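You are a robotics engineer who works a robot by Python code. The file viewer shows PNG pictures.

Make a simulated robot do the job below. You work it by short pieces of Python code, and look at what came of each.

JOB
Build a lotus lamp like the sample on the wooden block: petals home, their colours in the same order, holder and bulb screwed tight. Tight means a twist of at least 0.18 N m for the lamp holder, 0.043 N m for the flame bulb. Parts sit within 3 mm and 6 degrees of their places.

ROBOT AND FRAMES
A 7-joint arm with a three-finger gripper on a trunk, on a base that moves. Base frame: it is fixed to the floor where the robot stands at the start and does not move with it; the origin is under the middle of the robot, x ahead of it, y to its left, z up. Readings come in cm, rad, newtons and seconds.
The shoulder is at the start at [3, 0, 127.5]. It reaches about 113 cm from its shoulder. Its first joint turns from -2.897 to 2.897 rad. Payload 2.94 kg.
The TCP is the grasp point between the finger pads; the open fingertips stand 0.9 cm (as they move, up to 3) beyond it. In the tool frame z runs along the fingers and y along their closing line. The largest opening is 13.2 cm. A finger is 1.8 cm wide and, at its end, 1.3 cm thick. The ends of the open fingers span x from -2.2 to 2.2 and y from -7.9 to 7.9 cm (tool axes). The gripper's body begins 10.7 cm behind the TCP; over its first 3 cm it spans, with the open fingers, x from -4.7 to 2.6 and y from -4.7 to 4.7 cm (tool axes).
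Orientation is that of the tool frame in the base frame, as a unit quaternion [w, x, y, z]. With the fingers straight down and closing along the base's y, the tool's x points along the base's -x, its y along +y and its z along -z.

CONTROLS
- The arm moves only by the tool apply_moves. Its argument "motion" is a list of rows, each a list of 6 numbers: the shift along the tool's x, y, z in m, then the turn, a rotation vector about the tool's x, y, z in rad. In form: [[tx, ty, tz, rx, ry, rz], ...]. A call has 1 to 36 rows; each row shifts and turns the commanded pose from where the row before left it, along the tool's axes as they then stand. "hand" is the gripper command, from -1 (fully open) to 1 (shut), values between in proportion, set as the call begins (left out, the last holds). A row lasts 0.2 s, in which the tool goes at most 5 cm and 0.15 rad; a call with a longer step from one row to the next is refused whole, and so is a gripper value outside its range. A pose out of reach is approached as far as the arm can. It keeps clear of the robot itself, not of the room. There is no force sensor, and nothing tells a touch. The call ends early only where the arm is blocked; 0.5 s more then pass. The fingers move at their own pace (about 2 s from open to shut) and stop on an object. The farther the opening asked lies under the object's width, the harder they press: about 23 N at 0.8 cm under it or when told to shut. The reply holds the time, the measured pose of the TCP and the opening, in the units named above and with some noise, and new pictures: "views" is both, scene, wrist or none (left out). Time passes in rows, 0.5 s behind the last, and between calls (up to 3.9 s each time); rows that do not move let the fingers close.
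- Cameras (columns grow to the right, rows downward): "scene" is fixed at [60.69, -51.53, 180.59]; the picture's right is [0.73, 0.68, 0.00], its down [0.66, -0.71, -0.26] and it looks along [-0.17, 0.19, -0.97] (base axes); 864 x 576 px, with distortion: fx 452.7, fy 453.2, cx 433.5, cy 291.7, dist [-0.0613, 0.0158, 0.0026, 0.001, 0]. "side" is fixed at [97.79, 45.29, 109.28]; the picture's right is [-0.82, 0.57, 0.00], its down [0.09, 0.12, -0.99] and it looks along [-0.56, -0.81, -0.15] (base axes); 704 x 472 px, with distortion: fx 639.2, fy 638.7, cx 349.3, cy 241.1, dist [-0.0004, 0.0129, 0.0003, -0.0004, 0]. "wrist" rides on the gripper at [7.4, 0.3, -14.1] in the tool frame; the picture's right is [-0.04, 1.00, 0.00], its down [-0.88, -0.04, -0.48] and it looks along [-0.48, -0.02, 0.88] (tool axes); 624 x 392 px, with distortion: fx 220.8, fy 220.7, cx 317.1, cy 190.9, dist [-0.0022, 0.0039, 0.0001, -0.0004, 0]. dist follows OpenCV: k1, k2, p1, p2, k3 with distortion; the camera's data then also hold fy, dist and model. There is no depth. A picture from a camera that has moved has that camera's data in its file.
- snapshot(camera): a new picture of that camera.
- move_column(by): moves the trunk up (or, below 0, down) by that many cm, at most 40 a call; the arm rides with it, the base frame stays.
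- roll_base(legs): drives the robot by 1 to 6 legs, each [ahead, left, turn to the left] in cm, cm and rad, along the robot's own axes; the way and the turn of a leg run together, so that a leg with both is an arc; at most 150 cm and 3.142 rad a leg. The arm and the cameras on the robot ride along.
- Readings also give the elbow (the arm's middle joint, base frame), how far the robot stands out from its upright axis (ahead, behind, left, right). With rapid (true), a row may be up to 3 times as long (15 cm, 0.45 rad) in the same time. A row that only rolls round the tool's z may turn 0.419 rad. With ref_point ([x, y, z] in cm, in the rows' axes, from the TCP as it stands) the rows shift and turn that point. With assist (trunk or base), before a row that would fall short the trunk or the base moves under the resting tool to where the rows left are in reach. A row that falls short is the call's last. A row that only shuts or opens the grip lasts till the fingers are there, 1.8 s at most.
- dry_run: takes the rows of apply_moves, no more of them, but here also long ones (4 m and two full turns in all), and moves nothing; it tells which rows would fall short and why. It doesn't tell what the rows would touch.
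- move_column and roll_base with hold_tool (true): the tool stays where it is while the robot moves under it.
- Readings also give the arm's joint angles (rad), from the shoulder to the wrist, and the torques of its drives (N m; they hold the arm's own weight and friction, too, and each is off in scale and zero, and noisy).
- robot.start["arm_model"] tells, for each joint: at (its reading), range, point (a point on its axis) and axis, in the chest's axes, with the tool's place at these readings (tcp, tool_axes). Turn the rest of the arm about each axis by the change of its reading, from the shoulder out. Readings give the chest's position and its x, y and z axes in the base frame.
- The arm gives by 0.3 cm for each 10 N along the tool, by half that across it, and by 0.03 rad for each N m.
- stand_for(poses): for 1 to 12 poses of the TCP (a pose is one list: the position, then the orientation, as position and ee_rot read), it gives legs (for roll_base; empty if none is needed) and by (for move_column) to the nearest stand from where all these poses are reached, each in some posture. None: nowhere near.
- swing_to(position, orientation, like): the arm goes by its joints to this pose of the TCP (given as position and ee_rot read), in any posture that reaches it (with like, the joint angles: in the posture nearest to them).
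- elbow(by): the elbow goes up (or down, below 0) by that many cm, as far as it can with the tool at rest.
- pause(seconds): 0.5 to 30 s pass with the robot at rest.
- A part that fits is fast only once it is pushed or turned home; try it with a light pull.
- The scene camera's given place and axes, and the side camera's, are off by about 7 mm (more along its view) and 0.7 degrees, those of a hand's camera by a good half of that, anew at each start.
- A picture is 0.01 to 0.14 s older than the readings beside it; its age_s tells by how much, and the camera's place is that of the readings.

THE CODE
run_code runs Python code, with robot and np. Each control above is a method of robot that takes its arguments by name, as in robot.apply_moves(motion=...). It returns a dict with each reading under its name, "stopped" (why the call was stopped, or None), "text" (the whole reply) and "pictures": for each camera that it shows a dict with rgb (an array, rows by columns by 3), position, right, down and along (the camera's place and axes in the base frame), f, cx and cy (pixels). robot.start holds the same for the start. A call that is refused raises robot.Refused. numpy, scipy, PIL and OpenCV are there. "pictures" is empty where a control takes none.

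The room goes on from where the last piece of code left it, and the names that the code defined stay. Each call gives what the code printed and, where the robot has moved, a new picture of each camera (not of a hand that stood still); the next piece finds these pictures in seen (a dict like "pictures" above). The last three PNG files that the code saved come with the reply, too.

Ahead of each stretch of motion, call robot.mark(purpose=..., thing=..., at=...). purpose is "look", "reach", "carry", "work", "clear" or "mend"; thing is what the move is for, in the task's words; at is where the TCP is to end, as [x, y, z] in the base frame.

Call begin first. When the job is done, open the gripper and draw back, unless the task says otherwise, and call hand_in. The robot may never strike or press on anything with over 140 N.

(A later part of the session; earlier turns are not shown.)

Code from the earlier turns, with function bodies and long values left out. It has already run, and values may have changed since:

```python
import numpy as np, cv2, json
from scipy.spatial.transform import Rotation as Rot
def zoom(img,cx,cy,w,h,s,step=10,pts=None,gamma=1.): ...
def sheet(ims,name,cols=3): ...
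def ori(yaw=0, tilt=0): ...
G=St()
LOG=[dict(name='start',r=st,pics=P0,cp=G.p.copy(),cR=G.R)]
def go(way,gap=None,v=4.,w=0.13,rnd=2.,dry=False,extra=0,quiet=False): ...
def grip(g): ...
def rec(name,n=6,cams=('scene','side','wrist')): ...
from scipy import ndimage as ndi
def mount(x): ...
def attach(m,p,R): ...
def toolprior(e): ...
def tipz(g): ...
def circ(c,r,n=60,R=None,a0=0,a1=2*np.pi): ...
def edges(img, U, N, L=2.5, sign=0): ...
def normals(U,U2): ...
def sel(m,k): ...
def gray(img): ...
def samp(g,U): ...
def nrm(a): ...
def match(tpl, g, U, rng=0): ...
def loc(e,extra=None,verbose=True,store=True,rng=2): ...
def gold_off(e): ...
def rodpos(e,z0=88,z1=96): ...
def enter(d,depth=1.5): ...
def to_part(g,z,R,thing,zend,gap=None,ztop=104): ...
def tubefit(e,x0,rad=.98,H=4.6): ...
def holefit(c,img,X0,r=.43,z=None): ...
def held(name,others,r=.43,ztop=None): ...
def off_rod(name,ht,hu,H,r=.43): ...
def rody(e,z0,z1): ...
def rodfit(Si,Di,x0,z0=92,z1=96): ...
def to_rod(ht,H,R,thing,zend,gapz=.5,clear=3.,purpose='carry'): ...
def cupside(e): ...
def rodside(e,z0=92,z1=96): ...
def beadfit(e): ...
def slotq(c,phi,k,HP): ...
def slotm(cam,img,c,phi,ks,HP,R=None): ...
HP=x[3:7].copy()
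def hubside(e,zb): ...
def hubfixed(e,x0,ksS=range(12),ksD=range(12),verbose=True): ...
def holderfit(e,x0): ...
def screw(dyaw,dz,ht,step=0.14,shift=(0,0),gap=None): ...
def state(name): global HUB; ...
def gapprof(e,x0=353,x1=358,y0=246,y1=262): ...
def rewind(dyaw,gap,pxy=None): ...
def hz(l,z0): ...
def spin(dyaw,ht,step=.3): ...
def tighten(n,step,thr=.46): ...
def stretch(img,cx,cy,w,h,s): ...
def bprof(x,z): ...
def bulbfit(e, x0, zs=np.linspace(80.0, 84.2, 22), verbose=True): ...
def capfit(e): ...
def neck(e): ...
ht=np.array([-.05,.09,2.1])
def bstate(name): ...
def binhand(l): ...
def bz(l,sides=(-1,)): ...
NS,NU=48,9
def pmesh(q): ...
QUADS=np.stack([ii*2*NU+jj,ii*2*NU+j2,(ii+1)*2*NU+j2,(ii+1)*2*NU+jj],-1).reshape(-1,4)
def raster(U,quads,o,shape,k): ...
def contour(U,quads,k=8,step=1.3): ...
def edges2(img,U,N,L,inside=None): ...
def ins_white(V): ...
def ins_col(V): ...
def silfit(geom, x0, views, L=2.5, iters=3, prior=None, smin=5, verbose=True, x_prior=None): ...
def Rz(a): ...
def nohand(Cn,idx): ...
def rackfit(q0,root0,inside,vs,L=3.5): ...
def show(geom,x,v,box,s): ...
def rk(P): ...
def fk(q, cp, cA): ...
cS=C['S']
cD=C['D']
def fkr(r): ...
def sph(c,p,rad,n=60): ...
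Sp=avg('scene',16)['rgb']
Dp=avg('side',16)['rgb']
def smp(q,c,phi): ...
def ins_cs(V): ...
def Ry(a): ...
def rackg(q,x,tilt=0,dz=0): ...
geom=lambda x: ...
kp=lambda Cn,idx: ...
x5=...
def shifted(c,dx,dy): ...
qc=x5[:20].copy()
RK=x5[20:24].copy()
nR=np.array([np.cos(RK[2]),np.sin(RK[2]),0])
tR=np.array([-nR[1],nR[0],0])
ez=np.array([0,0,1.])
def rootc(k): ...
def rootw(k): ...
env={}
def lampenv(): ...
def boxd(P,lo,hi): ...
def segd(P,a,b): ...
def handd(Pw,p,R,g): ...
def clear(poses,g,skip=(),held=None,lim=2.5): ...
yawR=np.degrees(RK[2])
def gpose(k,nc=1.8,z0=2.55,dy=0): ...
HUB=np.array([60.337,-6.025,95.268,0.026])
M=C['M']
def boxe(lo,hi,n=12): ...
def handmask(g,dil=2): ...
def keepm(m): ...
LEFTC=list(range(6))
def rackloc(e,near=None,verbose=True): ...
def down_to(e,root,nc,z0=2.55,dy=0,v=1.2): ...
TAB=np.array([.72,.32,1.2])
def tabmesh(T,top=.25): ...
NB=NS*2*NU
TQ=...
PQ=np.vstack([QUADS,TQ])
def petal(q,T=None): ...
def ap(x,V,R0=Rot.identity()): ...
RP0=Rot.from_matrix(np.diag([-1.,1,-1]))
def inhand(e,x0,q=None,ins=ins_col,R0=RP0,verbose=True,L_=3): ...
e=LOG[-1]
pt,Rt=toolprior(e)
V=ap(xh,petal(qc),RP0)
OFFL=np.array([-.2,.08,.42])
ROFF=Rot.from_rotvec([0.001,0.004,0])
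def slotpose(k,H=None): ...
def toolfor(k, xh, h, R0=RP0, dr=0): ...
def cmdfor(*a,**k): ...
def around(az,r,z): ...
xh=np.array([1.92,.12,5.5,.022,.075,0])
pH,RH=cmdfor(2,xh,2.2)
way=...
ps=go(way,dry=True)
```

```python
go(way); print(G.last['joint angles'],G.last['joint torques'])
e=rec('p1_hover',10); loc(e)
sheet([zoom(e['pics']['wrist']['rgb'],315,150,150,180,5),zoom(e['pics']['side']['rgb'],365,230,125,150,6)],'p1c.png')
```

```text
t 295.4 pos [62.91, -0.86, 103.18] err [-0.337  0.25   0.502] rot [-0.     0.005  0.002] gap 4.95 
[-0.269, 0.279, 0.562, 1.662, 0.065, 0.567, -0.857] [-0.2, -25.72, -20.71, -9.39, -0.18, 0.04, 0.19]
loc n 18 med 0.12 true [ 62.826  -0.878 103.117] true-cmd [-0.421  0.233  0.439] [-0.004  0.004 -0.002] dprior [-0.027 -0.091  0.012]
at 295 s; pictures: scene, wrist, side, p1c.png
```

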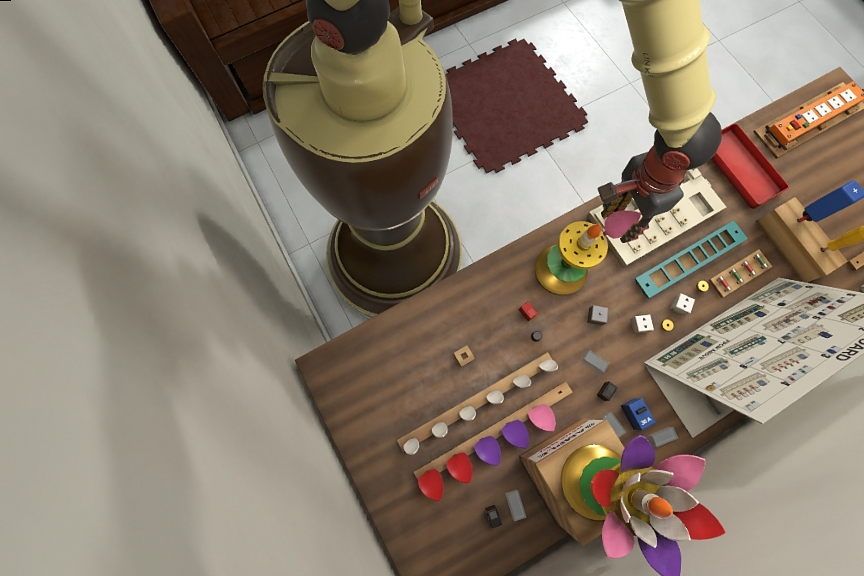

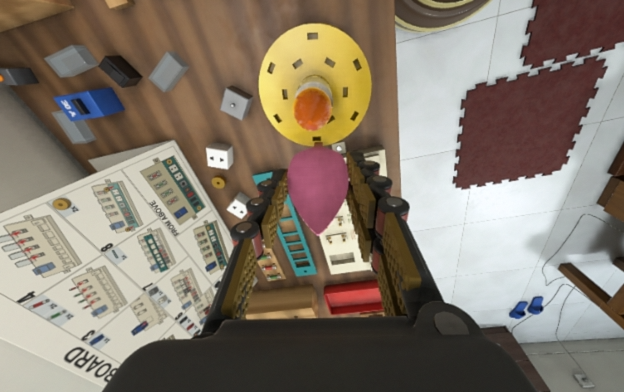

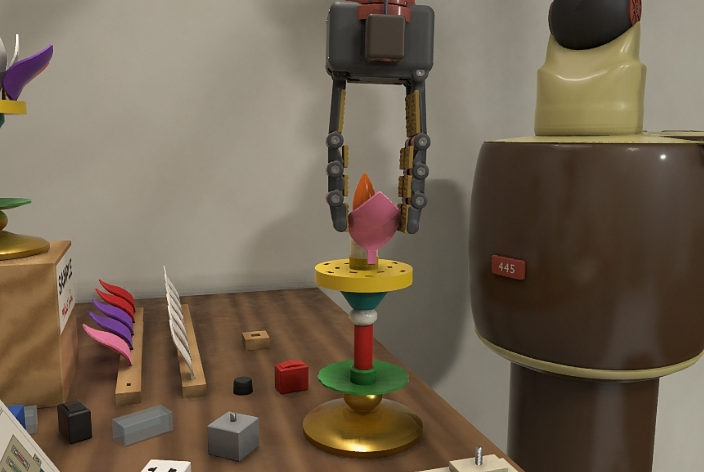

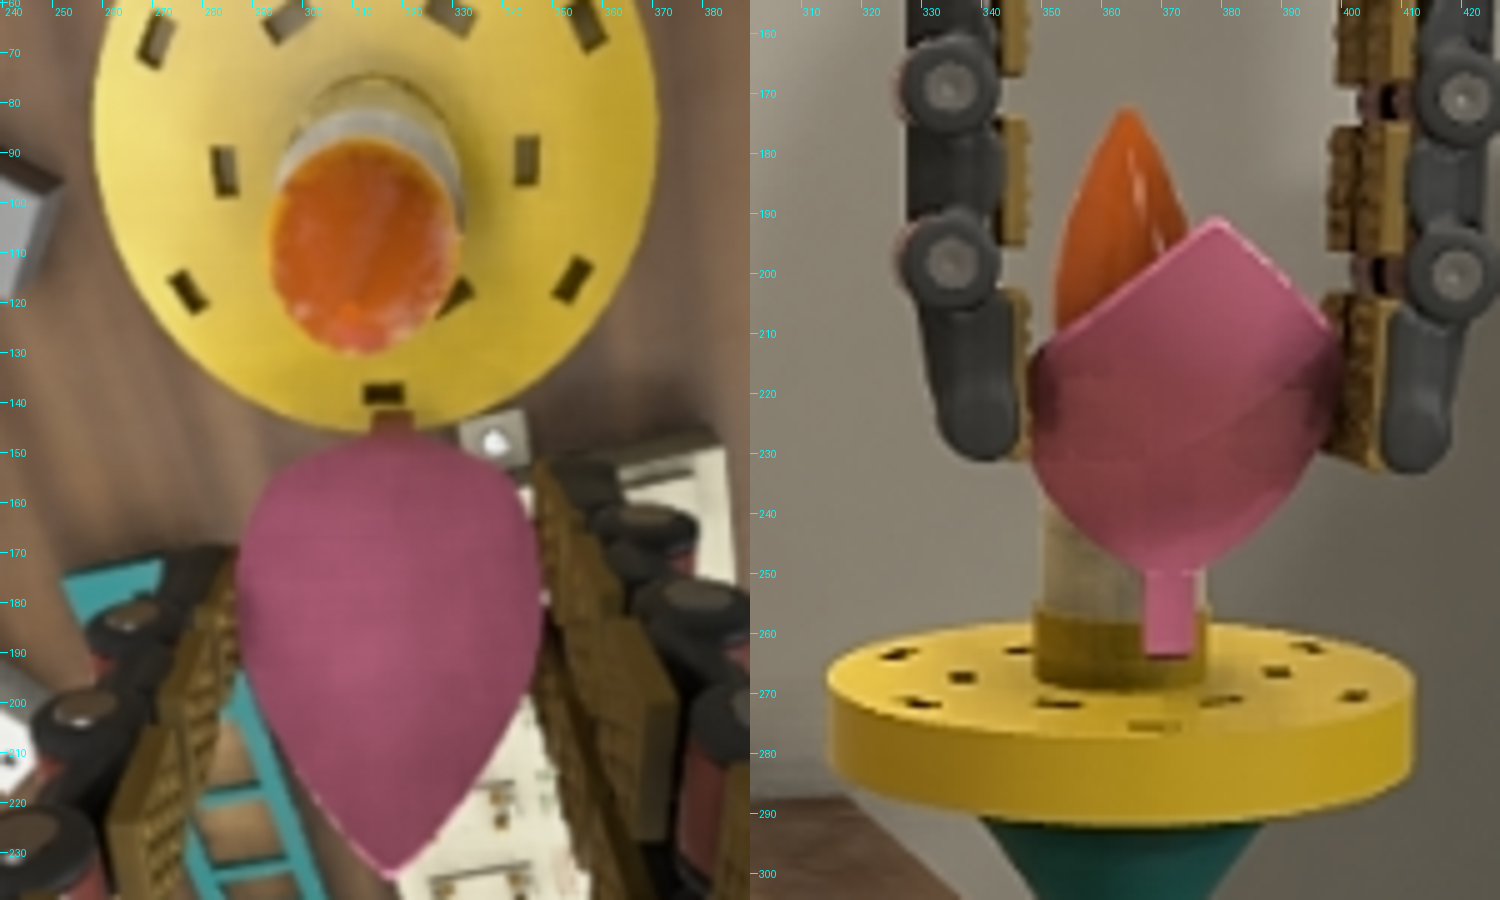

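```python
from scipy.interpolate import BSpline
def bsm(n,s):
    k=np.r_[[0]*3,np.linspace(0,1,n-2),[1]*3]; return BSpline.design_matrix(np.clip(s,0,1-1e-9),k,3).toarray()
NS2=80; sg=np.linspace(0,1,NS2); BT=bsm(7,sg); BW=bsm(11,sg); ug2=np.linspace(-1,1,NU)
# q: L, 7 angles, 11 widths, cup a, cup b, shear, thickness, tab w,t,l, root n offset, cup quartic
def blade(q):
    th=BT@q[1:8]; ds=q[0]/(NS2-1); cs=lambda v:np.r_[0,np.cumsum((v[1:]+v[:-1])/2)]*ds
    n=cs(np.sin(th))+q[26]; z=cs(np.cos(th)); w=BW@q[8:19]; Nx=-np.cos(th); Nz=np.sin(th)
    cup=(q[19]*w+q[20]*w*w)[:,None]*(ug2**2*(1-q[27])+q[27]*ug2**4)
    Mid=np.stack([n[:,None]+(Nx+q[21]*Nz)[:,None]*cup,w[:,None]*ug2,z[:,None]+(Nz-q[21]*Nx)[:,None]*cup],-1)
    Nn=np.stack([Nx,0*Nx,Nz],-1)[:,None,:]
    return np.concatenate([Mid+Nn*q[22]/2,(Mid-Nn*q[22]/2)[:,::-1]],1)
NB=NS2*2*NU; K_=2*NU
BQ=np.array([[i*K_+j,i*K_+(j+1)%K_,(i+1)*K_+(j+1)%K_,(i+1)*K_+j] for i in range(NS2-1) for j in range(K_)])
TQ=np.array([[i*24+j,i*24+(j+1)%24,(i+1)*24+(j+1)%24,(i+1)*24+j] for i in range(15) for j in range(24)]+[[0,8,12,20],[360,368,372,380]])+NB
PQ=np.vstack([BQ,TQ])
def petal(q): return np.vstack([blade(q).reshape(-1,3),tabmesh(q[23:26],0.02)])
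def convert(qold,z0):
    M_=pmesh(qold); Mid=(M_[:,4]+M_[:,13])/2; W_=abs(M_[:,0,1]); k=Mid[:,2]>=z0; Mid=Mid[k];W_=W_[k]
    s=np.r_[0,np.cumsum(np.linalg.norm(np.diff(Mid,axis=0),axis=1))]; Lq=s[-1]+.1; th=np.arctan2(np.gradient(Mid[:,0]),np.gradient(Mid[:,2]))
    a=np.linalg.lstsq(BT,np.interp(sg*Lq,s,th),rcond=None)[0]; w=np.linalg.lstsq(BW,np.interp(sg*Lq,s,W_),rcond=None)[0]; w[0]=.42; w[-1]=.03
    return np.r_[Lq,a,w,qold[17],qold[18],0,.22,.78,.32,1.38,0,0]
q0=convert(x5[:20],0.1); print(q0.round(2))
eU=[x for x in LOG if x['name']=='p1_up'][0]; eH=LOG[-1]; eP=[x for x in LOG if x['name']=='p1_pre'][0]; eA=[x for x in LOG if x['name']=='p1_at'][0]
# layout of the parameters
IX={};X0=[];PR=[]
def addp(n,v,p):
    v=np.atleast_1d(np.array(v,float)); IX[n]=slice(len(X0),len(X0)+len(v)); X0.extend(v); PR.extend(np.broadcast_to(p,len(v)))
QPR=np.r_[.3,[.12]*7,.05,[.2]*9,.04,.15,.06,.15,.04,.04,.03,.1,.05,.2]
addp('q',q0,QPR); addp('sc',[*x5[24:26],112.3,x5[27]],[.4,.4,.25,.02]); addp('sd',[-1.6,0],2.)
addp('rk',[*RK,.08,.25],[.2,.2,.01,.02,.015,.15]); addp('rd',[0,0],.6)
for k in range(6): addp('r%d'%k,[0,0,0,0],[.03,.008,.004,.012])
for n in('P','A','U'): addp('c'+n,np.zeros(6),[.1]*3+[.002]*3)
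addp('h',[1.92,.12,5.35,.022,.075,0],[.2,.2,.2,.03,.03,.03]); addp('cH',np.zeros(6),[.05]*3+[.001]*3); addp('sH',[0,0],.4)
X0=np.array(X0);PR=np.array(PR)
def rackpose(x,k):
    r=x[IX['rk']]; d=x[IX['r%d'%k]]; R=Rz(r[2]); return np.array([r[0],r[1],79.1+r[5]])+R.apply([0,r[3]*k+d[0],0]),R*Rot.from_rotvec([d[1],r[4]+d[2],d[3]])
def geomA(x):
    V=petal(x[IX['q']]); B=V[:NB]; s=x[IX['sc']]; o=[((B+[4.18,0,0])@Rz(s[3]+k*np.pi/3).as_matrix().T+s[:3],BQ) for k in range(6)]
    for k in range(6):
        p,R=rackpose(x,k); o.append((B@R.as_matrix().T+p,BQ))
    h=x[IX['h']]; Vh=V@(RP0*Rot.from_rotvec(h[3:])).as_matrix().T+h[:3]; o.append((Vh,PQ))
    c=x[IX['cH']]; o.append((Vh@(Rot.from_rotvec(c[3:])*eH['T'][1]).as_matrix().T+eH['T'][0]+c[:3],PQ))
    return o
def wc(n,e):
    p0,R0=toolprior(e); return lambda x:attach(M,p0+x[IX[n]][:3],Rot.from_rotvec(x[IX[n]][3:])*R0)
def noroot(f): return lambda Cn,idx:((idx//K_)>3)&(f(Cn,idx) if f else True)
k547=keepm(handmask(5.47,1)); k495=keepm(handmask(4.95,0)); k495b=keepm(handmask(4.95,2))
vA=[(cS,Sp,k,ins_cs,noroot(None)) for k in range(6)]+[(lambda x:shifted(cD,*x[IX['sd']]),Dp,2,ins_cs,kp)]
vA+=[(cS,Sp,6+k,ins_col,noroot(None)) for k in range(6)]+[(lambda x:shifted(cD,*x[IX['rd']]),Dp,11,ins_col,noroot(None))]
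vA+=[(wc('cP',eP),eP['pics']['wrist']['rgb'],6+k,ins_col,noroot(k547)) for k in range(1,6)]+[(wc('cA',eA),eA['pics']['wrist']['rgb'],6+k,ins_col,noroot(k547)) for k in range(2,6)]
vA+=[(wc('cU',eU),eU['pics']['wrist']['rgb'],6+k,ins_col,noroot(k495b)) for k in range(1,5)]
vA+=[(M,eU['pics']['wrist']['rgb'],12,None,k495),(M,eH['pics']['wrist']['rgb'],12,None,k495),(cD,eH['pics']['side']['rgb'],13,None,lambda Cn,idx:(Cn[:,1]<211)|(Cn[:,1]>232)),(lambda x:shifted(cS,*x[IX['sH']]),eH['pics']['scene']['rgb'],13,ins_col,None)]
import time; t0=time.time()
def silfit2(geom,x0,views,L=2.5,iters=3,prior=None,smin=5,xp=None,nfev=6):
    x=np.array(x0,float); xp=x.copy() if xp is None else xp
    cam=lambda c,x: c(x) if callable(c) else c
    for it in range(iters):
        Gm=geom(x); tg=[]
        for c,img,gi,inside,keep in views:
            V,Q=Gm[gi]; U=cam(c,x).proj(V); Cn,N,idx=contour(U,Q); d,s=edges2(img,Cn,N,L if it==0 else min(L,1.6),inside)
            k=(s>smin)&(Cn[:,0]>2)&(Cn[:,1]>2)&(Cn[:,0]<img.shape[1]-3)&(Cn[:,1]<img.shape[0]-3)
            if keep is not None: k&=keep(Cn,idx)
            tg.append((idx[k],(U[idx]+(d[:,None]+.0)*N)[k],N[k],Cn[k],(Cn+d[:,None]*N)[k]))
        def f(y):
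            Gm=geom(y); return np.concatenate([((cam(v[0],y).proj(Gm[v[2]][0][t[0]])-t[1])*t[2]).sum(1)/.25 for v,t in zip(views,tg) if len(t[0])])
        r=f(x); J=np.stack([(f(x+np.eye(len(x))[i]*prior[i]*.01)-r)/.01 for i in range(len(x))],1); dx=np.zeros(len(x)); z=(x-xp)/prior
        for j in range(8):
            w=1/(1+((r+J@dx)/(1.5 if j>1 else 5))**2); H=J.T@(J*w[:,None])+np.eye(len(x)); dx=-np.linalg.solve(H,J.T@(w*r)+z)
        x=x+dx*prior
    r=f(x); i=np.cumsum([0]+[len(t[0]) for t in tg]); silfit2.res=[r[a:b]*.25 for a,b in zip(i[:-1],i[1:])]; silfit2.sd=np.sqrt(np.diag(np.linalg.inv(H)))*prior; silfit2.tg=tg
    return x
XA=silfit2(geomA,X0,vA,L=3,iters=5,prior=PR)
for n in IX: print(n,XA[IX[n]].round(3))
print([(len(r),np.median(abs(r)).round(2),np.median(r).round(2)) for r in silfit2.res]); print(silfit2.sd[IX['h']],time.time()-t0)
gm=geomA(XA)
sheet([zoom(eH['pics']['wrist']['rgb'],315,185,90,110,8,pts=[contour(M.proj(gm[12][0]),PQ)[0]]),zoom(eH['pics']['side']['rgb'],372,232,72,88,10,pts=[contour(cD.proj(gm[13][0]),PQ)[0]]),zoom(Dp,35,75,60,73,12,pts=[contour(shifted(cD,*XA[IX['sd']]).proj(gm[2][0]),BQ)[0]])],'p1d.png')
```

```text
[7.81 0.11 0.42 0.79 1.05 0.78 0.38 0.38 0.42 0.84 1.74 2.35 2.49 2.48 2.21 1.76 1.13 0.47 0.03 0.1  0.09 0.   0.22 0.78 0.32 1.38 0.   0.  ]
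q [ 7.937  0.232  0.263  0.845  0.956  0.901  0.4    0.464  0.431  0.792  1.749  2.323  2.583  2.509  2.258  1.719  1.086  0.427  0.036  0.009  0.09
 -0.102  0.261  0.774  0.267  1.215  0.047 -0.088]
sc [ 90.774 -40.01  111.648   0.39 ]
sd [ 1.554 -8.334]
rk [ 67.923 -61.189  -0.307   6.764   0.067   0.328]
rd [-0.583  0.62 ]
r0 [-0.03   0.    -0.004 -0.002]
r1 [ 0.038  0.015  0.004 -0.006]
r2 [ 0.023 -0.002  0.006 -0.021]
r3 [-0.007 -0.023  0.01  -0.031]
r4 [-0.029 -0.004 -0.015 -0.018]
r5 [ 0.006 -0.008 -0.002  0.   ]
cP [-0.046 -0.064  0.001  0.005  0.001 -0.   ]
cA [-0.08  -0.016 -0.095  0.001  0.001 -0.003]
cU [-0.078  0.109 -0.005 -0.001 -0.002 -0.001]
h [1.939 0.15  5.208 0.044 0.052 0.004]
cH [ 0.057 -0.    -0.062 -0.    -0.     0.001]
sH [0.188 0.526]
[(55, np.float64(0.09), np.float64(-0.03)), (71, np.float64(0.15), np.float64(0.1)), (75, np.float64(0.25), np.float64(-0.04)), (77, np.float64(0.25), np.float64(0.09)), (76, np.float64(0.14), np.float64(0.11)), (58, np.float64(0.14), np.float64(-0.02)), (67, np.float64(0.13), np.float64(-0.03)), (60, np.float64(0.15), np.float64(0.1)), (59, np.float64(0.15), np.float64(0.09)), (59, np.float64(0.24), np.float64(-0.15)), (58, np.float64(0.16), np.float64(-0.15)), (58, np.float64(0.1), np.float64(-0.01)), (58, np.float64(0.11), np.float64(0.09)), (82, np.float64(0.13), np.float64(-0.03)), (136, np.float64(0.11), np.float64(-0.0)), (133, np.float64(0.15), np.float64(-0.14)), (109, np.float64(0.23), np.float64(-0.14)), (75, np.float64(0.36), np.float64(0.23)), (128, np.float64(0.25), np.float64(0.09)), (160, np.float64(0.15), np.float64(-0.02)), (135, np.float64(0.22), np.float64(-0.02)), (81, np.float64(0.24), np.float64(-0.02)), (111, np.float64(0.21), np.float64(0.1)), (111, np.float64(0.15), np.float64(-0.04)), (143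, np.float64(0.13), np.float64(-0.03)), (115, np.float64(0.23), np.float64(-0.02)), (86, np.float64(0.27), np.float64(-0.16)), (129, np.float64(0.26), np.float64(0.08)), (118, np.float64(0.26), np.float64(-0.14)), (93, np.float64(0.13), np.float64(-0.01)), (70, np.float64(0.25), np.float64(0.19))]
[0.01  0.005 0.029 0.002 0.003 0.003] 5.442922353744507
at 295 s; pictures: none, as the robot has not moved
```

View /workdir/runs/start0/p1d.png

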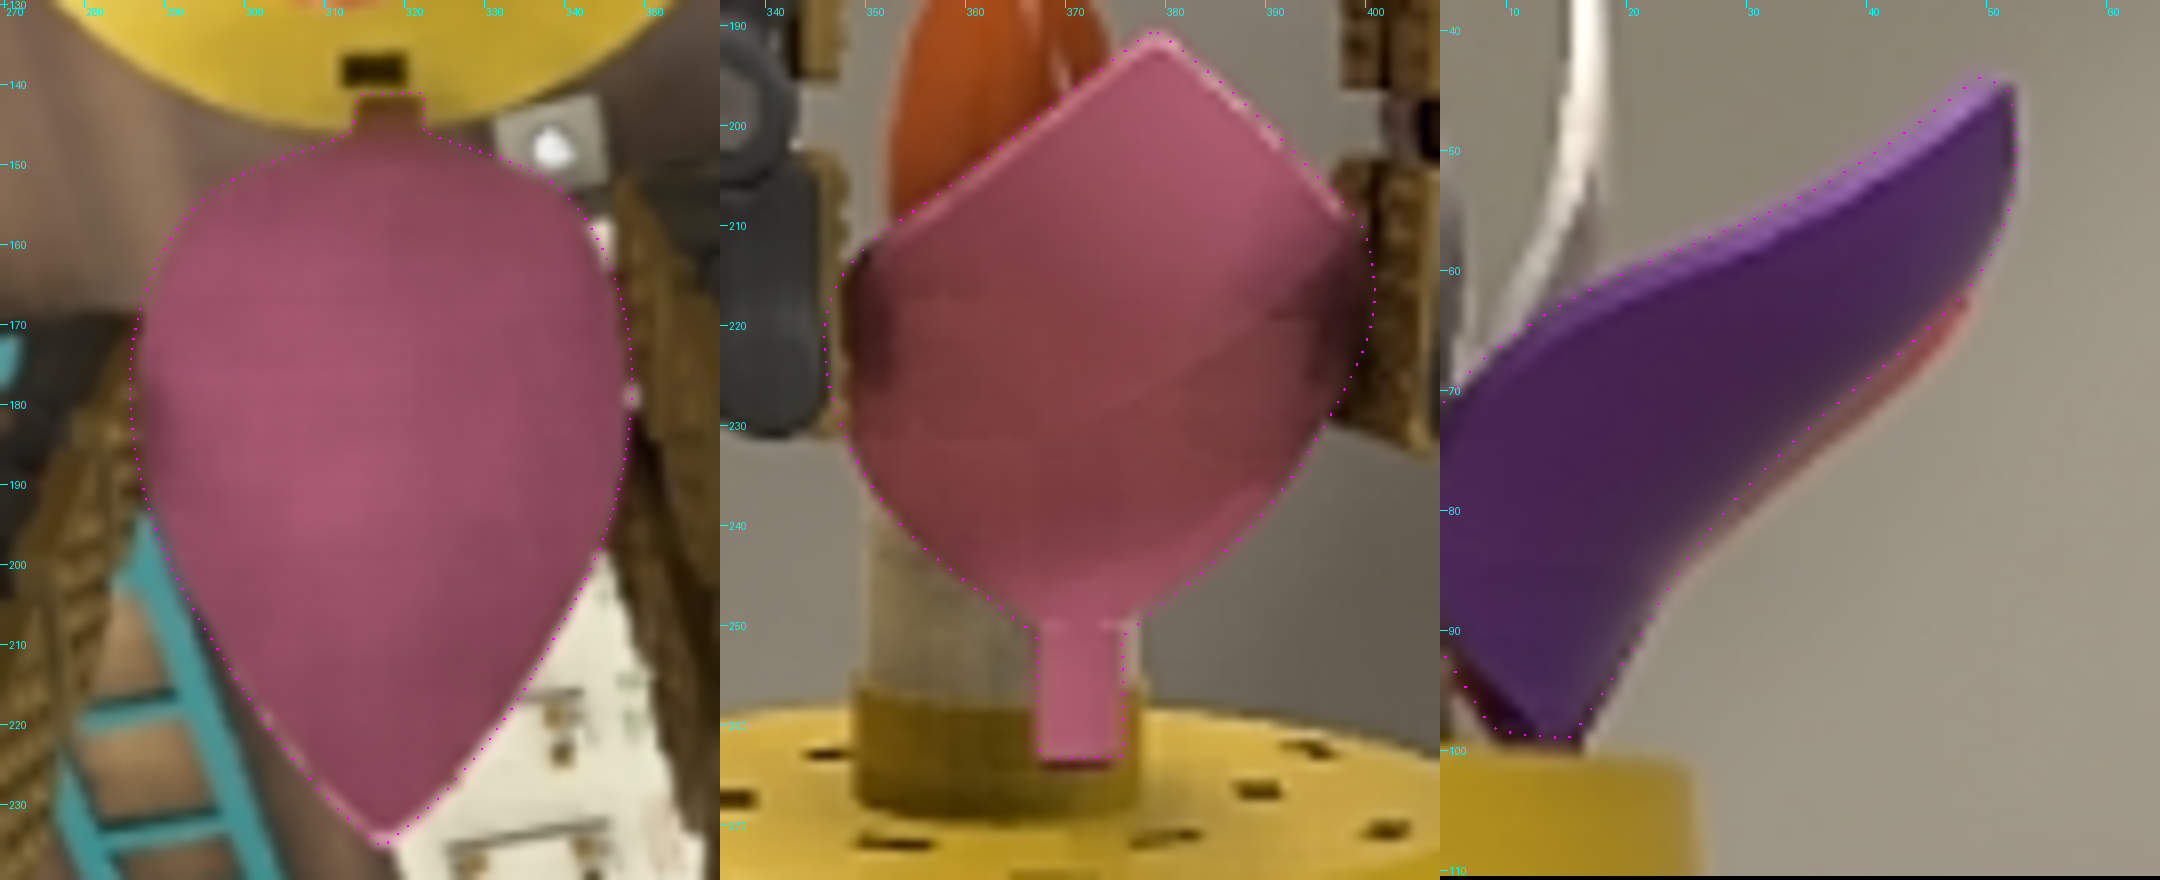

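```python
def prof(c,ax,uv):
    v=c.ray(np.array(uv,float)); d=np.array([ax[0],ax[1]])-c.C[:2]; t=(d@v[:2])/(v[:2]@v[:2]); X=c.C+t*v; return X[2].round(2),np.linalg.norm(X[:2]-ax[:2]).round(2)
Dq=[x for x in LOG if x['name']=='rolled'][0]
sheet([zoom(Dq['pics']['side']['rgb'],40,175,90,190,6),zoom(Dq['pics']['side']['rgb'],365,345,130,228,5),zoom(Dq['pics']['wrist']['rgb'],520,165,220,220,4,step=20)],'cmp.png')
for uv in[(25,101),(26,113.5),(31,201),(49,246),(57,262)]: print('sample',uv,prof(cD,np.array([90.23,-40.22]),uv),prof(cD,np.array([90.77,-40.01]),uv))
for uv in[(412.5,267.5),(412,281),(409,377),(423,426)]: print('mine',uv,prof(cD,HUB,uv))
```

```text
sample (25, 101) (np.float64(112.5), np.float64(4.63)) (np.float64(112.49), np.float64(5.14))
sample (26, 113.5) (np.float64(111.05), np.float64(4.64)) (np.float64(111.04), np.float64(5.15))
sample (31, 201) (np.float64(100.63), np.float64(4.48)) (np.float64(100.65), np.float64(4.99))
sample (49, 246) (np.float64(94.99), np.float64(6.11)) (np.float64(95.04), np.float64(6.61))
sample (57, 262) (np.float64(92.93), np.float64(6.88)) (np.float64(92.98), np.float64(7.38))
mine (412.5, 267.5) (np.float64(95.36), np.float64(5.05))
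mine (412, 281) (np.float64(93.95), np.float64(5.02))
mine (409, 377) (np.float64(83.66), np.float64(4.92))
mine (423, 426) (np.float64(78.37), np.float64(6.5))
at 295 s; pictures: none, as the robot has not moved
```

View /workdir/runs/start0/cmp.png

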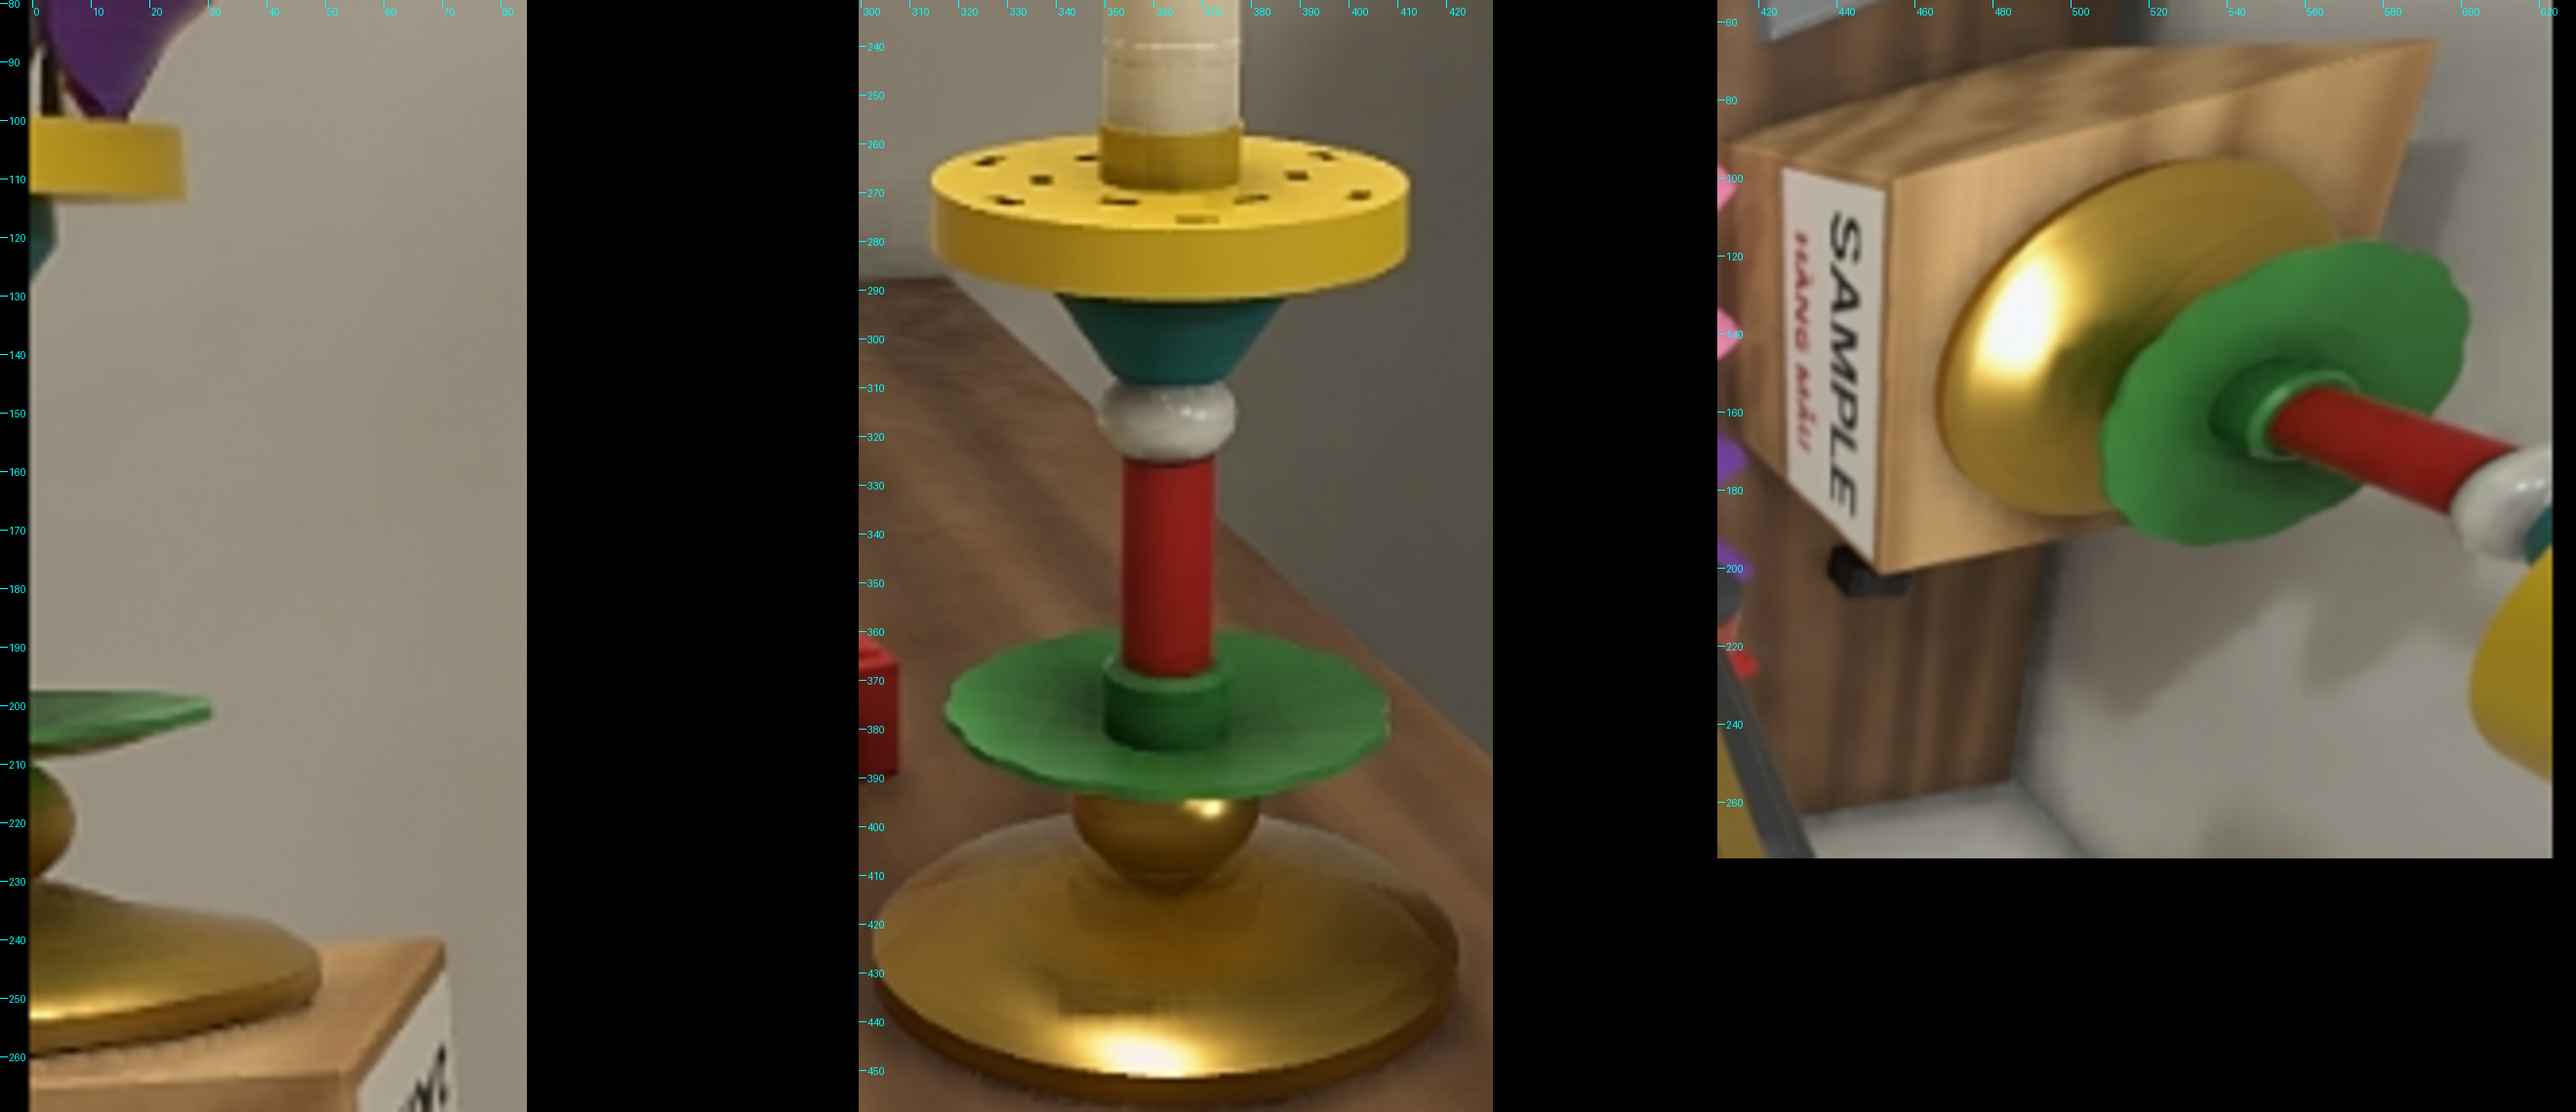

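```python
XP=X0.copy(); XP[24]=.36; XP[26]=0; XP[25]=1.22; XP[IX['sc']][2]=111.9; PR2=PR.copy(); PR2[24]=.003; PR2[26]=.01; PR2[IX['sd']]=6; XB=XA.copy(); XB[24]=.36; XB[26]=0
XB=silfit2(geomA,XB,vA,L=2,iters=4,prior=PR2,xp=XP)
for n in('q','rk','h','cH'): print(n,XB[IX[n]].round(3))
QC=XB[IX['q']].copy(); VC=petal(QC); xh=XB[IX['h']].copy(); RKB=XB.copy()
def hubpts(H,ks,rimaz,n=60):
    # points and tangents of slot edges and rim
    P=[];Tn=[];Cc=[]; sw,st_=HP[2:]
    for k in ks:
        p,er,et=slotq(H[:3],H[3],k,HP)
        P+=[p+s*er*st_/2+t*et*sw/2 for s in(1,-1) for t in(-.55,0,.55)]+[p+s*et*sw/2+t*er*st_/2 for s in(1,-1) for t in(-.2,.2)]; Tn+=[et]*6+[er]*4; Cc+=[p]*10
    for a in rimaz: P.append(H[:3]+4.99*np.array([np.cos(a),np.sin(a),0])); Tn.append([-np.sin(a),np.cos(a),0]); Cc.append(H[:3])
    return np.array(P),np.array(Tn),np.array(Cc)
INS={}   # slot -> vertices of a seated petal in its own frame
def seated(H): return [(slotpose(k,H)[0]+slotpose(k,H)[1].apply(V),PQ) for k,V in INS.items()]
def lampmask(c,H,shape,extra=(),dil=1):
    m=np.zeros(shape[:2],np.uint8); prof_=[(0,1.52),(1.2,1.52),(4.45,1.43),(4.5,.6),(5.3,1.08),(6.5,1.27),(7.5,1.13),(8.5,.78),(9.9,.08)]
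    for (z0,r0),(z1,r1) in zip(prof_[:-1],prof_[1:]):
        U=c.proj(np.vstack([circ(H[:3]+ez*z0,r0,30),circ(H[:3]+ez*z1,r1,30)])); cv2.fillConvexPoly(m,cv2.convexHull(np.round(U).astype(np.int32)),1)
    for V,Q in extra: m|=raster(c.proj(V),Q,np.zeros(2),shape[:2],1)
    return cv2.dilate(m,np.ones((2*dil+1,)*2,np.uint8))
def handmaskw(c,p,R,g,shape,dil=1):
    m=np.zeros(shape[:2],np.uint8); h=g/2; z=tipz(g); bx=[([-2.7,-4.8,-17.3],[2.7,4.8,-10.5]),([-4.9,-1.8,-15.5],[-2.6,1.8,-11.2]),([2.6,-1.6,-17.5],[10,1.9,-13]),([-4.2,-4.2,-31],[4.2,4.2,-17])]; Ps=[boxe(lo,hi,2) for lo,hi in bx]
    for x0,x1,s in[(-.95,.95,-1),(-2.25,-.35,1),(.35,2.25,1)]:
        for lo,hi in [([x0,h,z-2.3],[x1,h+1.35,z]),([x0-.1,h,z-9],[x1+.1,h+1.95,z-2.1]),([x0,min(h,2.2),-10.7],[x1,max(h+1.8,3.8),z-8])]: Ps.append(boxe(lo,hi,2)*[1,s,1]+[ht[0],ht[1],0])
    for P in Ps: cv2.fillConvexPoly(m,cv2.convexHull(np.round(c.proj(p+R.apply(P))).astype(np.int32)),1)
    return cv2.dilate(m,np.ones((2*dil+1,)*2,np.uint8))
def at(m,U): return m[np.clip(np.round(U[:,1]).astype(int),0,m.shape[0]-1),np.clip(np.round(U[:,0]).astype(int),0,m.shape[1]-1)]
def measure(e,k,xh,V=None,R0=RP0,sunk=0,verbose=True,hprior=(.06,.06,.1,.02,.02,.02),png='m.png',Lh=2.5):
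    global HUB
    V=VC if V is None else V; g=e['r']['finger_gap']; p0,Rt0=loc(e,verbose=False); nl=len(e['ms'])
    Wi,Di,Si=[e['pics'][n]['rgb'] for n in('wrist','side','scene')]
    # x: tool 6, hub 4, in-hand 6, side shift 2, scene shift 2
    x=np.r_[np.zeros(6),HUB,xh,np.zeros(4)]; xp=x.copy(); pr=np.r_[[.08]*3,[.0015 if nl>5 else .003]*3,.15,.15,.02,.02,hprior,.2,.2,.3,.3]
    tool=lambda x:(p0+x[:3],Rot.from_rotvec(x[3:6])*Rt0)
    cams=lambda x:[attach(M,*tool(x)),shifted(cD,*x[16:18]),shifted(cS,*x[18:20])]
    def pw(x,i=slice(None)): p,R=tool(x); return p+R.apply(ap(x[10:16],V[i],R0))
    rim=np.linspace(0,2*np.pi,120,endpoint=False); ks=[j for j in range(12) if j not in INS]; imgs=[Wi,Di,Si]
    for it in range(4):
        cs=cams(x); P,Tn,Cc=hubpts(x[6:10],ks,rim); Vw=pw(x); tg=[]; st=seated(x[6:10]); p,R=tool(x)
        for ci,(c,img) in enumerate(zip(cs,imgs)):
            hm=handmask(g,0) if ci==0 else handmaskw(c,p,R,g,img.shape,0)
            m=lampmask(c,x[6:10],img.shape,st+[(Vw,PQ)],2 if ci==0 else 1)|hm
            U=c.proj(P); N=normals(U,c.proj(P+1e-3*Tn)); N*=np.sign(((U-c.proj(Cc))*N).sum(1))[:,None]; ns=10*len(ks)
            Lq=Lh if it==0 else 1.5; d1,s1=edges(img,U[:ns],N[:ns],Lq,1); d2,s2=edges(img,U[ns:],N[ns:],Lq,0); d=np.r_[d1,d2]; kk=(np.r_[s1,s2]>5)&(at(m,U)==0)&(U[:,1]>3)&(U[:,0]>3)
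            if ci==1: kk[:ns]=False; kk[ns:]&=np.abs(N[ns:,0])>.25
            if ci==2: kk[ns:]&=np.cos(rim+np.pi/2)<.6
            # petal outline
            Up=c.proj(Vw); Cn,Np,idx=contour(Up,PQ,step=1. ); dp,sp=edges2(img,Cn,Np,Lq,None); kp_=(sp>6)&(at(hm,Cn)==0)&(Vw[idx,2]>x[8]+.12)
            dist=np.linalg.norm(Vw.mean(0)-c.C); front=[t for t in st if np.linalg.norm(t[0].mean(0)-c.C)<dist+1]
            if front: kp_&=at(cv2.dilate(np.max([raster(c.proj(t[0]),PQ,np.zeros(2),img.shape[:2],1) for t in front],0),np.ones((3,3),np.uint8)),Cn)==0
            if (Vw[NB:].mean(0)-x[6:9])[:2]@(c.C-x[6:9])[:2]<0: kp_&=at(lampmask(c,x[6:10],img.shape),Cn)==0
            tg.append((kk,(U+d[:,None]*N)[kk],N[kk],idx[kp_],(Up[idx]+dp[:,None]*Np)[kp_],Np[kp_],Cn))
        def f(y):
            cs=cams(y); P=hubpts(y[6:10],ks,rim)[0]; o=[]
            for c,t,sg_ in zip(cs,tg,(.25,.3,.4)):
                o.append(((c.proj(P[t[0]])-t[1])*t[2]).sum(1)/sg_ if t[0].any() else np.zeros(0))
                o.append(((c.proj(pw(y,t[3]))-t[4])*t[5]).sum(1)/sg_*np.where(t[3]>=NB,1.5,1) if len(t[3]) else np.zeros(0))
            f.parts=o; return np.concatenate(o)
        r=f(x); J=np.stack([(f(x+np.eye(len(x))[i]*pr[i]*.01)-r)/.01 for i in range(len(x))],1); dx=np.zeros(len(x)); z=(x-xp)/pr
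        for j in range(8):
            w=1/(1+((r+J@dx)/(1.5 if j>1 else 5))**2); H=J.T@(J*w[:,None])+np.eye(len(x)); dx=-np.linalg.solve(H,J.T@(w*r)+z)
        x=x+dx*pr
    f(x); p,R=tool(x); HUB=x[6:10].copy(); e['T']=(p,R); e['xh']=x[10:16].copy(); e['hub']=HUB.copy(); e['x']=x
    ps,Rs=slotpose(k); Rp=R*R0*Rot.from_rotvec(x[13:16]); root=p+R.apply(x[10:13]); tl=-V[NB:,2].min()+.09
    e['tip']=Rs.inv().apply(root+Rp.apply([0,0,-tl])-ps); e['root']=Rs.inv().apply(root-ps); e['ang']=(Rs.inv()*Rp).as_rotvec(); e['k']=k
    if verbose: print('n',[len(o) for o in f.parts],'med',[round(float(np.median(abs(o))),1) if len(o) else 0 for o in f.parts],'\n hub',HUB,'xh',e['xh'],'true-cmd',p-e['cp'],'\n TIP(r,t,z)',e['tip'],'root',e['root'],'ang deg',np.degrees(e['ang']).round(1))
    if png:
        cs=cams(x); sq=ps+Rs.apply(boxe([-HP[3]/2,-HP[2]/2,0],[HP[3]/2,HP[2]/2,0],2)); ims=[]
        for c,img,t,wd,sc in zip(cs[:2],imgs,tg,(56,56),(13,13)):
            u=c.proj(ps+ez*1.2); ims.append(zoom(img,u[0],u[1],wd,wd,sc,pts=[contour(c.proj(pw(x)),PQ,step=2.5)[0],(c.proj(sq),(0,255,0))]))
        u=cs[2].proj(HUB[:3]+ez*2); ims.append(zoom(Si,u[0],u[1],104,104,7,pts=[contour(cs[2].proj(pw(x)),PQ,step=2.5)[0]]))
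        sheet(ims,png)
    return e['xh']
xh=measure(eH,2,xh,png='p1e.png')
```

```text
q [ 8.056  0.282  0.18   0.856  0.945  0.917  0.413  0.537  0.391  0.662  1.678  2.294  2.583  2.527  2.281  1.742  1.093  0.427  0.03  -0.03   0.1
 -0.101  0.255  0.755  0.36   1.144  0.012  0.049]
rk [ 67.895 -61.183  -0.307   6.766   0.065   0.219]
h [1.962 0.166 5.318 0.045 0.056 0.001]
cH [ 0.059 -0.012 -0.025  0.    -0.     0.001]
n [207, 145, 45, 115, 172, 43] med [0.5, 0.6, 0.4, 0.5, 0.3, 0.6] 
 hub [60.344 -5.978 95.277  0.025] xh [ 1.987  0.161  5.264  0.046  0.061 -0.001] true-cmd [-0.339  0.255  0.361] 
 TIP(r,t,z) [-0.054  0.254  1.135] root [-0.066  0.227  2.368] ang deg [ 1.2 -0.5 -0. ]
at 295 s; pictures: none, as the robot has not moved
```

View /workdir/runs/start0/p1e.png

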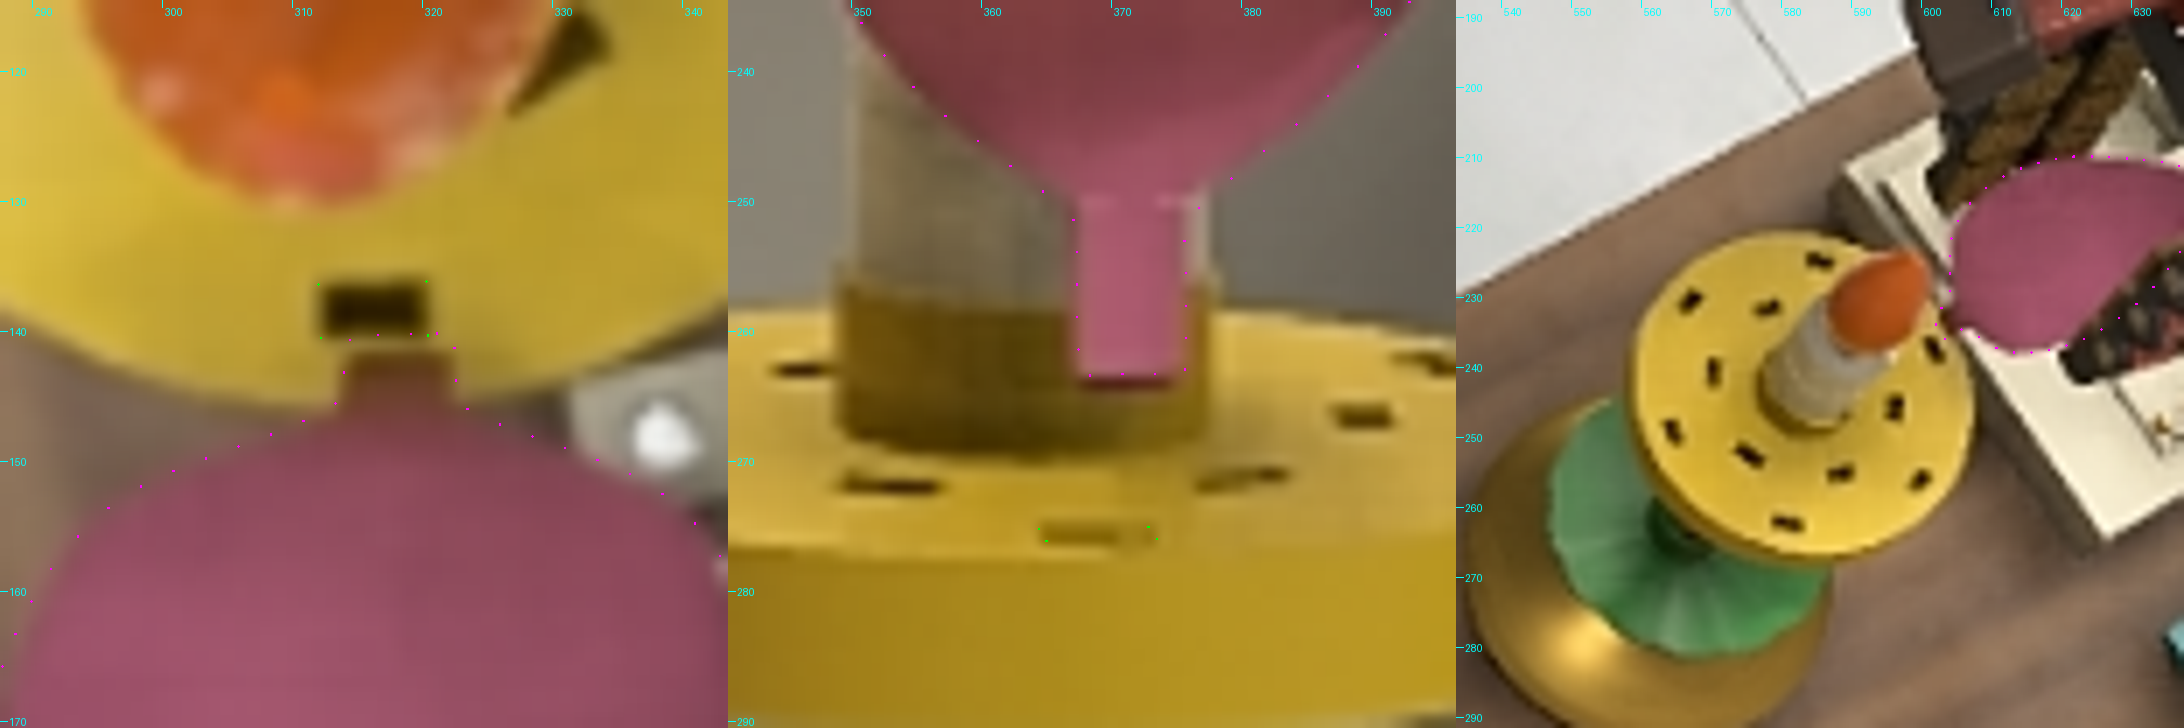

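```python
edges2_old=edges2
def edges2(img,U,N,L,inside=None):
    if inside is not None: return edges2_old(img,U,N,L,inside)
    t=np.arange(-L-1,L+1.01,.125); P=U[:,None,:]+t[None,:,None]*N[:,None,:]; Tn=np.c_[-N[:,1],N[:,0]]; f=img.astype(np.float32); V=0
    for k in(-.6,0,.6):
        Q=(P+k*Tn[:,None,:]).astype(np.float32); V=V+cv2.remap(f,Q[...,0],Q[...,1],cv2.INTER_CUBIC,borderMode=cv2.BORDER_REPLICATE)/3
    dV=ndi.gaussian_filter1d(V,3,axis=1,order=1)*8; g=np.linalg.norm(dV,axis=2); D=V-V[:,:5].mean(1,keepdims=True)
    g=g*((dV*D).sum(2)>0); g[:,:7]=0;g[:,-7:]=0
    pk=(g>=np.roll(g,1,1))&(g>=np.roll(g,-1,1))&(g>.55*g.max(1,keepdims=True))&(np.roll(g,1,1)>0)&(np.roll(g,-1,1)>0)
    k=pk.argmax(1); s=g[np.arange(len(k)),k]*pk.any(1)
    return t[k],s
IX={};X0=[];PR=[]
IXold=None
addp('q',XP[:28],PR2[:28]); addp('sc',[90.7,-40,111.9,.39],[.4,.4,.25,.02]); addp('sd',[1,-6],6.)
addp('rk',[*RK,.07,.25],[.2,.2,.01,.02,.015,.15]); addp('rd',[0,0],.6)
for k in range(6): addp('r%d'%k,[0,0,0,0],[.03,.008,.004,.012])
for n in('P','A','U'): addp('c'+n,np.zeros(6),[.1]*3+[.002]*3)
addp('h',[1.92,.12,5.35,.022,.075,0],[.2,.2,.2,.03,.03,.03]); addp('cH',np.zeros(6),[.05]*3+[.001]*3); addp('sH',[0,0],.4); addp('sU',[0,0],1.)
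X0=np.array(X0);PR=np.array(PR); pU,RU=toolprior(eU)
def geomB(x):
    o=geomA(x); o.append((pU+RU.apply(o[12][0]),PQ)); return o
vB=vA+[(lambda x:shifted(cD,*x[IX['sU']]),eU['pics']['side']['rgb'],14,ins_col,lambda Cn,idx:(Cn[:,1]>367.5)|(Cn[:,0]<80.5))]
XC=np.r_[XB,-1,0]; XC[IX['h']]+=[-.04,0,0,0,0,0]; XC[26]=-.05; PR[26]=.05
XC=silfit2(geomB,XC,vB,L=2.2,iters=5,prior=PR,xp=X0)
for n in('q','rk','h','cH','sU'): print(n,XC[IX[n]].round(3))
gm=geomB(XC)
sheet([zoom(eH['pics']['wrist']['rgb'],317,148,40,40,18,pts=[contour(M.proj(gm[12][0]),PQ,step=.7)[0]]),zoom(eU['pics']['wrist']['rgb'],317,148,40,40,18,pts=[contour(M.proj(gm[12][0]),PQ,step=.7)[0]]),zoom(eU['pics']['side']['rgb'],103,350,66,66,11,pts=[contour(shifted(cD,*XC[IX['sU']]).proj(gm[14][0]),PQ)[0]])],'p1f.png')
zoom(eH['pics']['side']['rgb'],371,258,30,30,20,pts=[contour(cD.proj(gm[13][0]),PQ,step=.7)[0]]).save('p1g.png')
```

```text
q [ 7.937  0.141  0.271  0.843  0.957  0.923  0.396  0.53   0.443  0.754  1.746  2.338  2.58   2.504  2.241  1.715  1.083  0.439  0.031 -0.001  0.092
  0.009  0.236  0.764  0.357  1.112  0.015  0.186]
rk [ 67.954 -61.161  -0.307   6.754   0.068   0.406]
h [1.886 0.151 5.31  0.041 0.056 0.004]
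cH [-0.038 -0.066  0.036 -0.001  0.001 -0.001]
sU [-0.441 -0.001]
at 295 s; pictures: p1g.png
```

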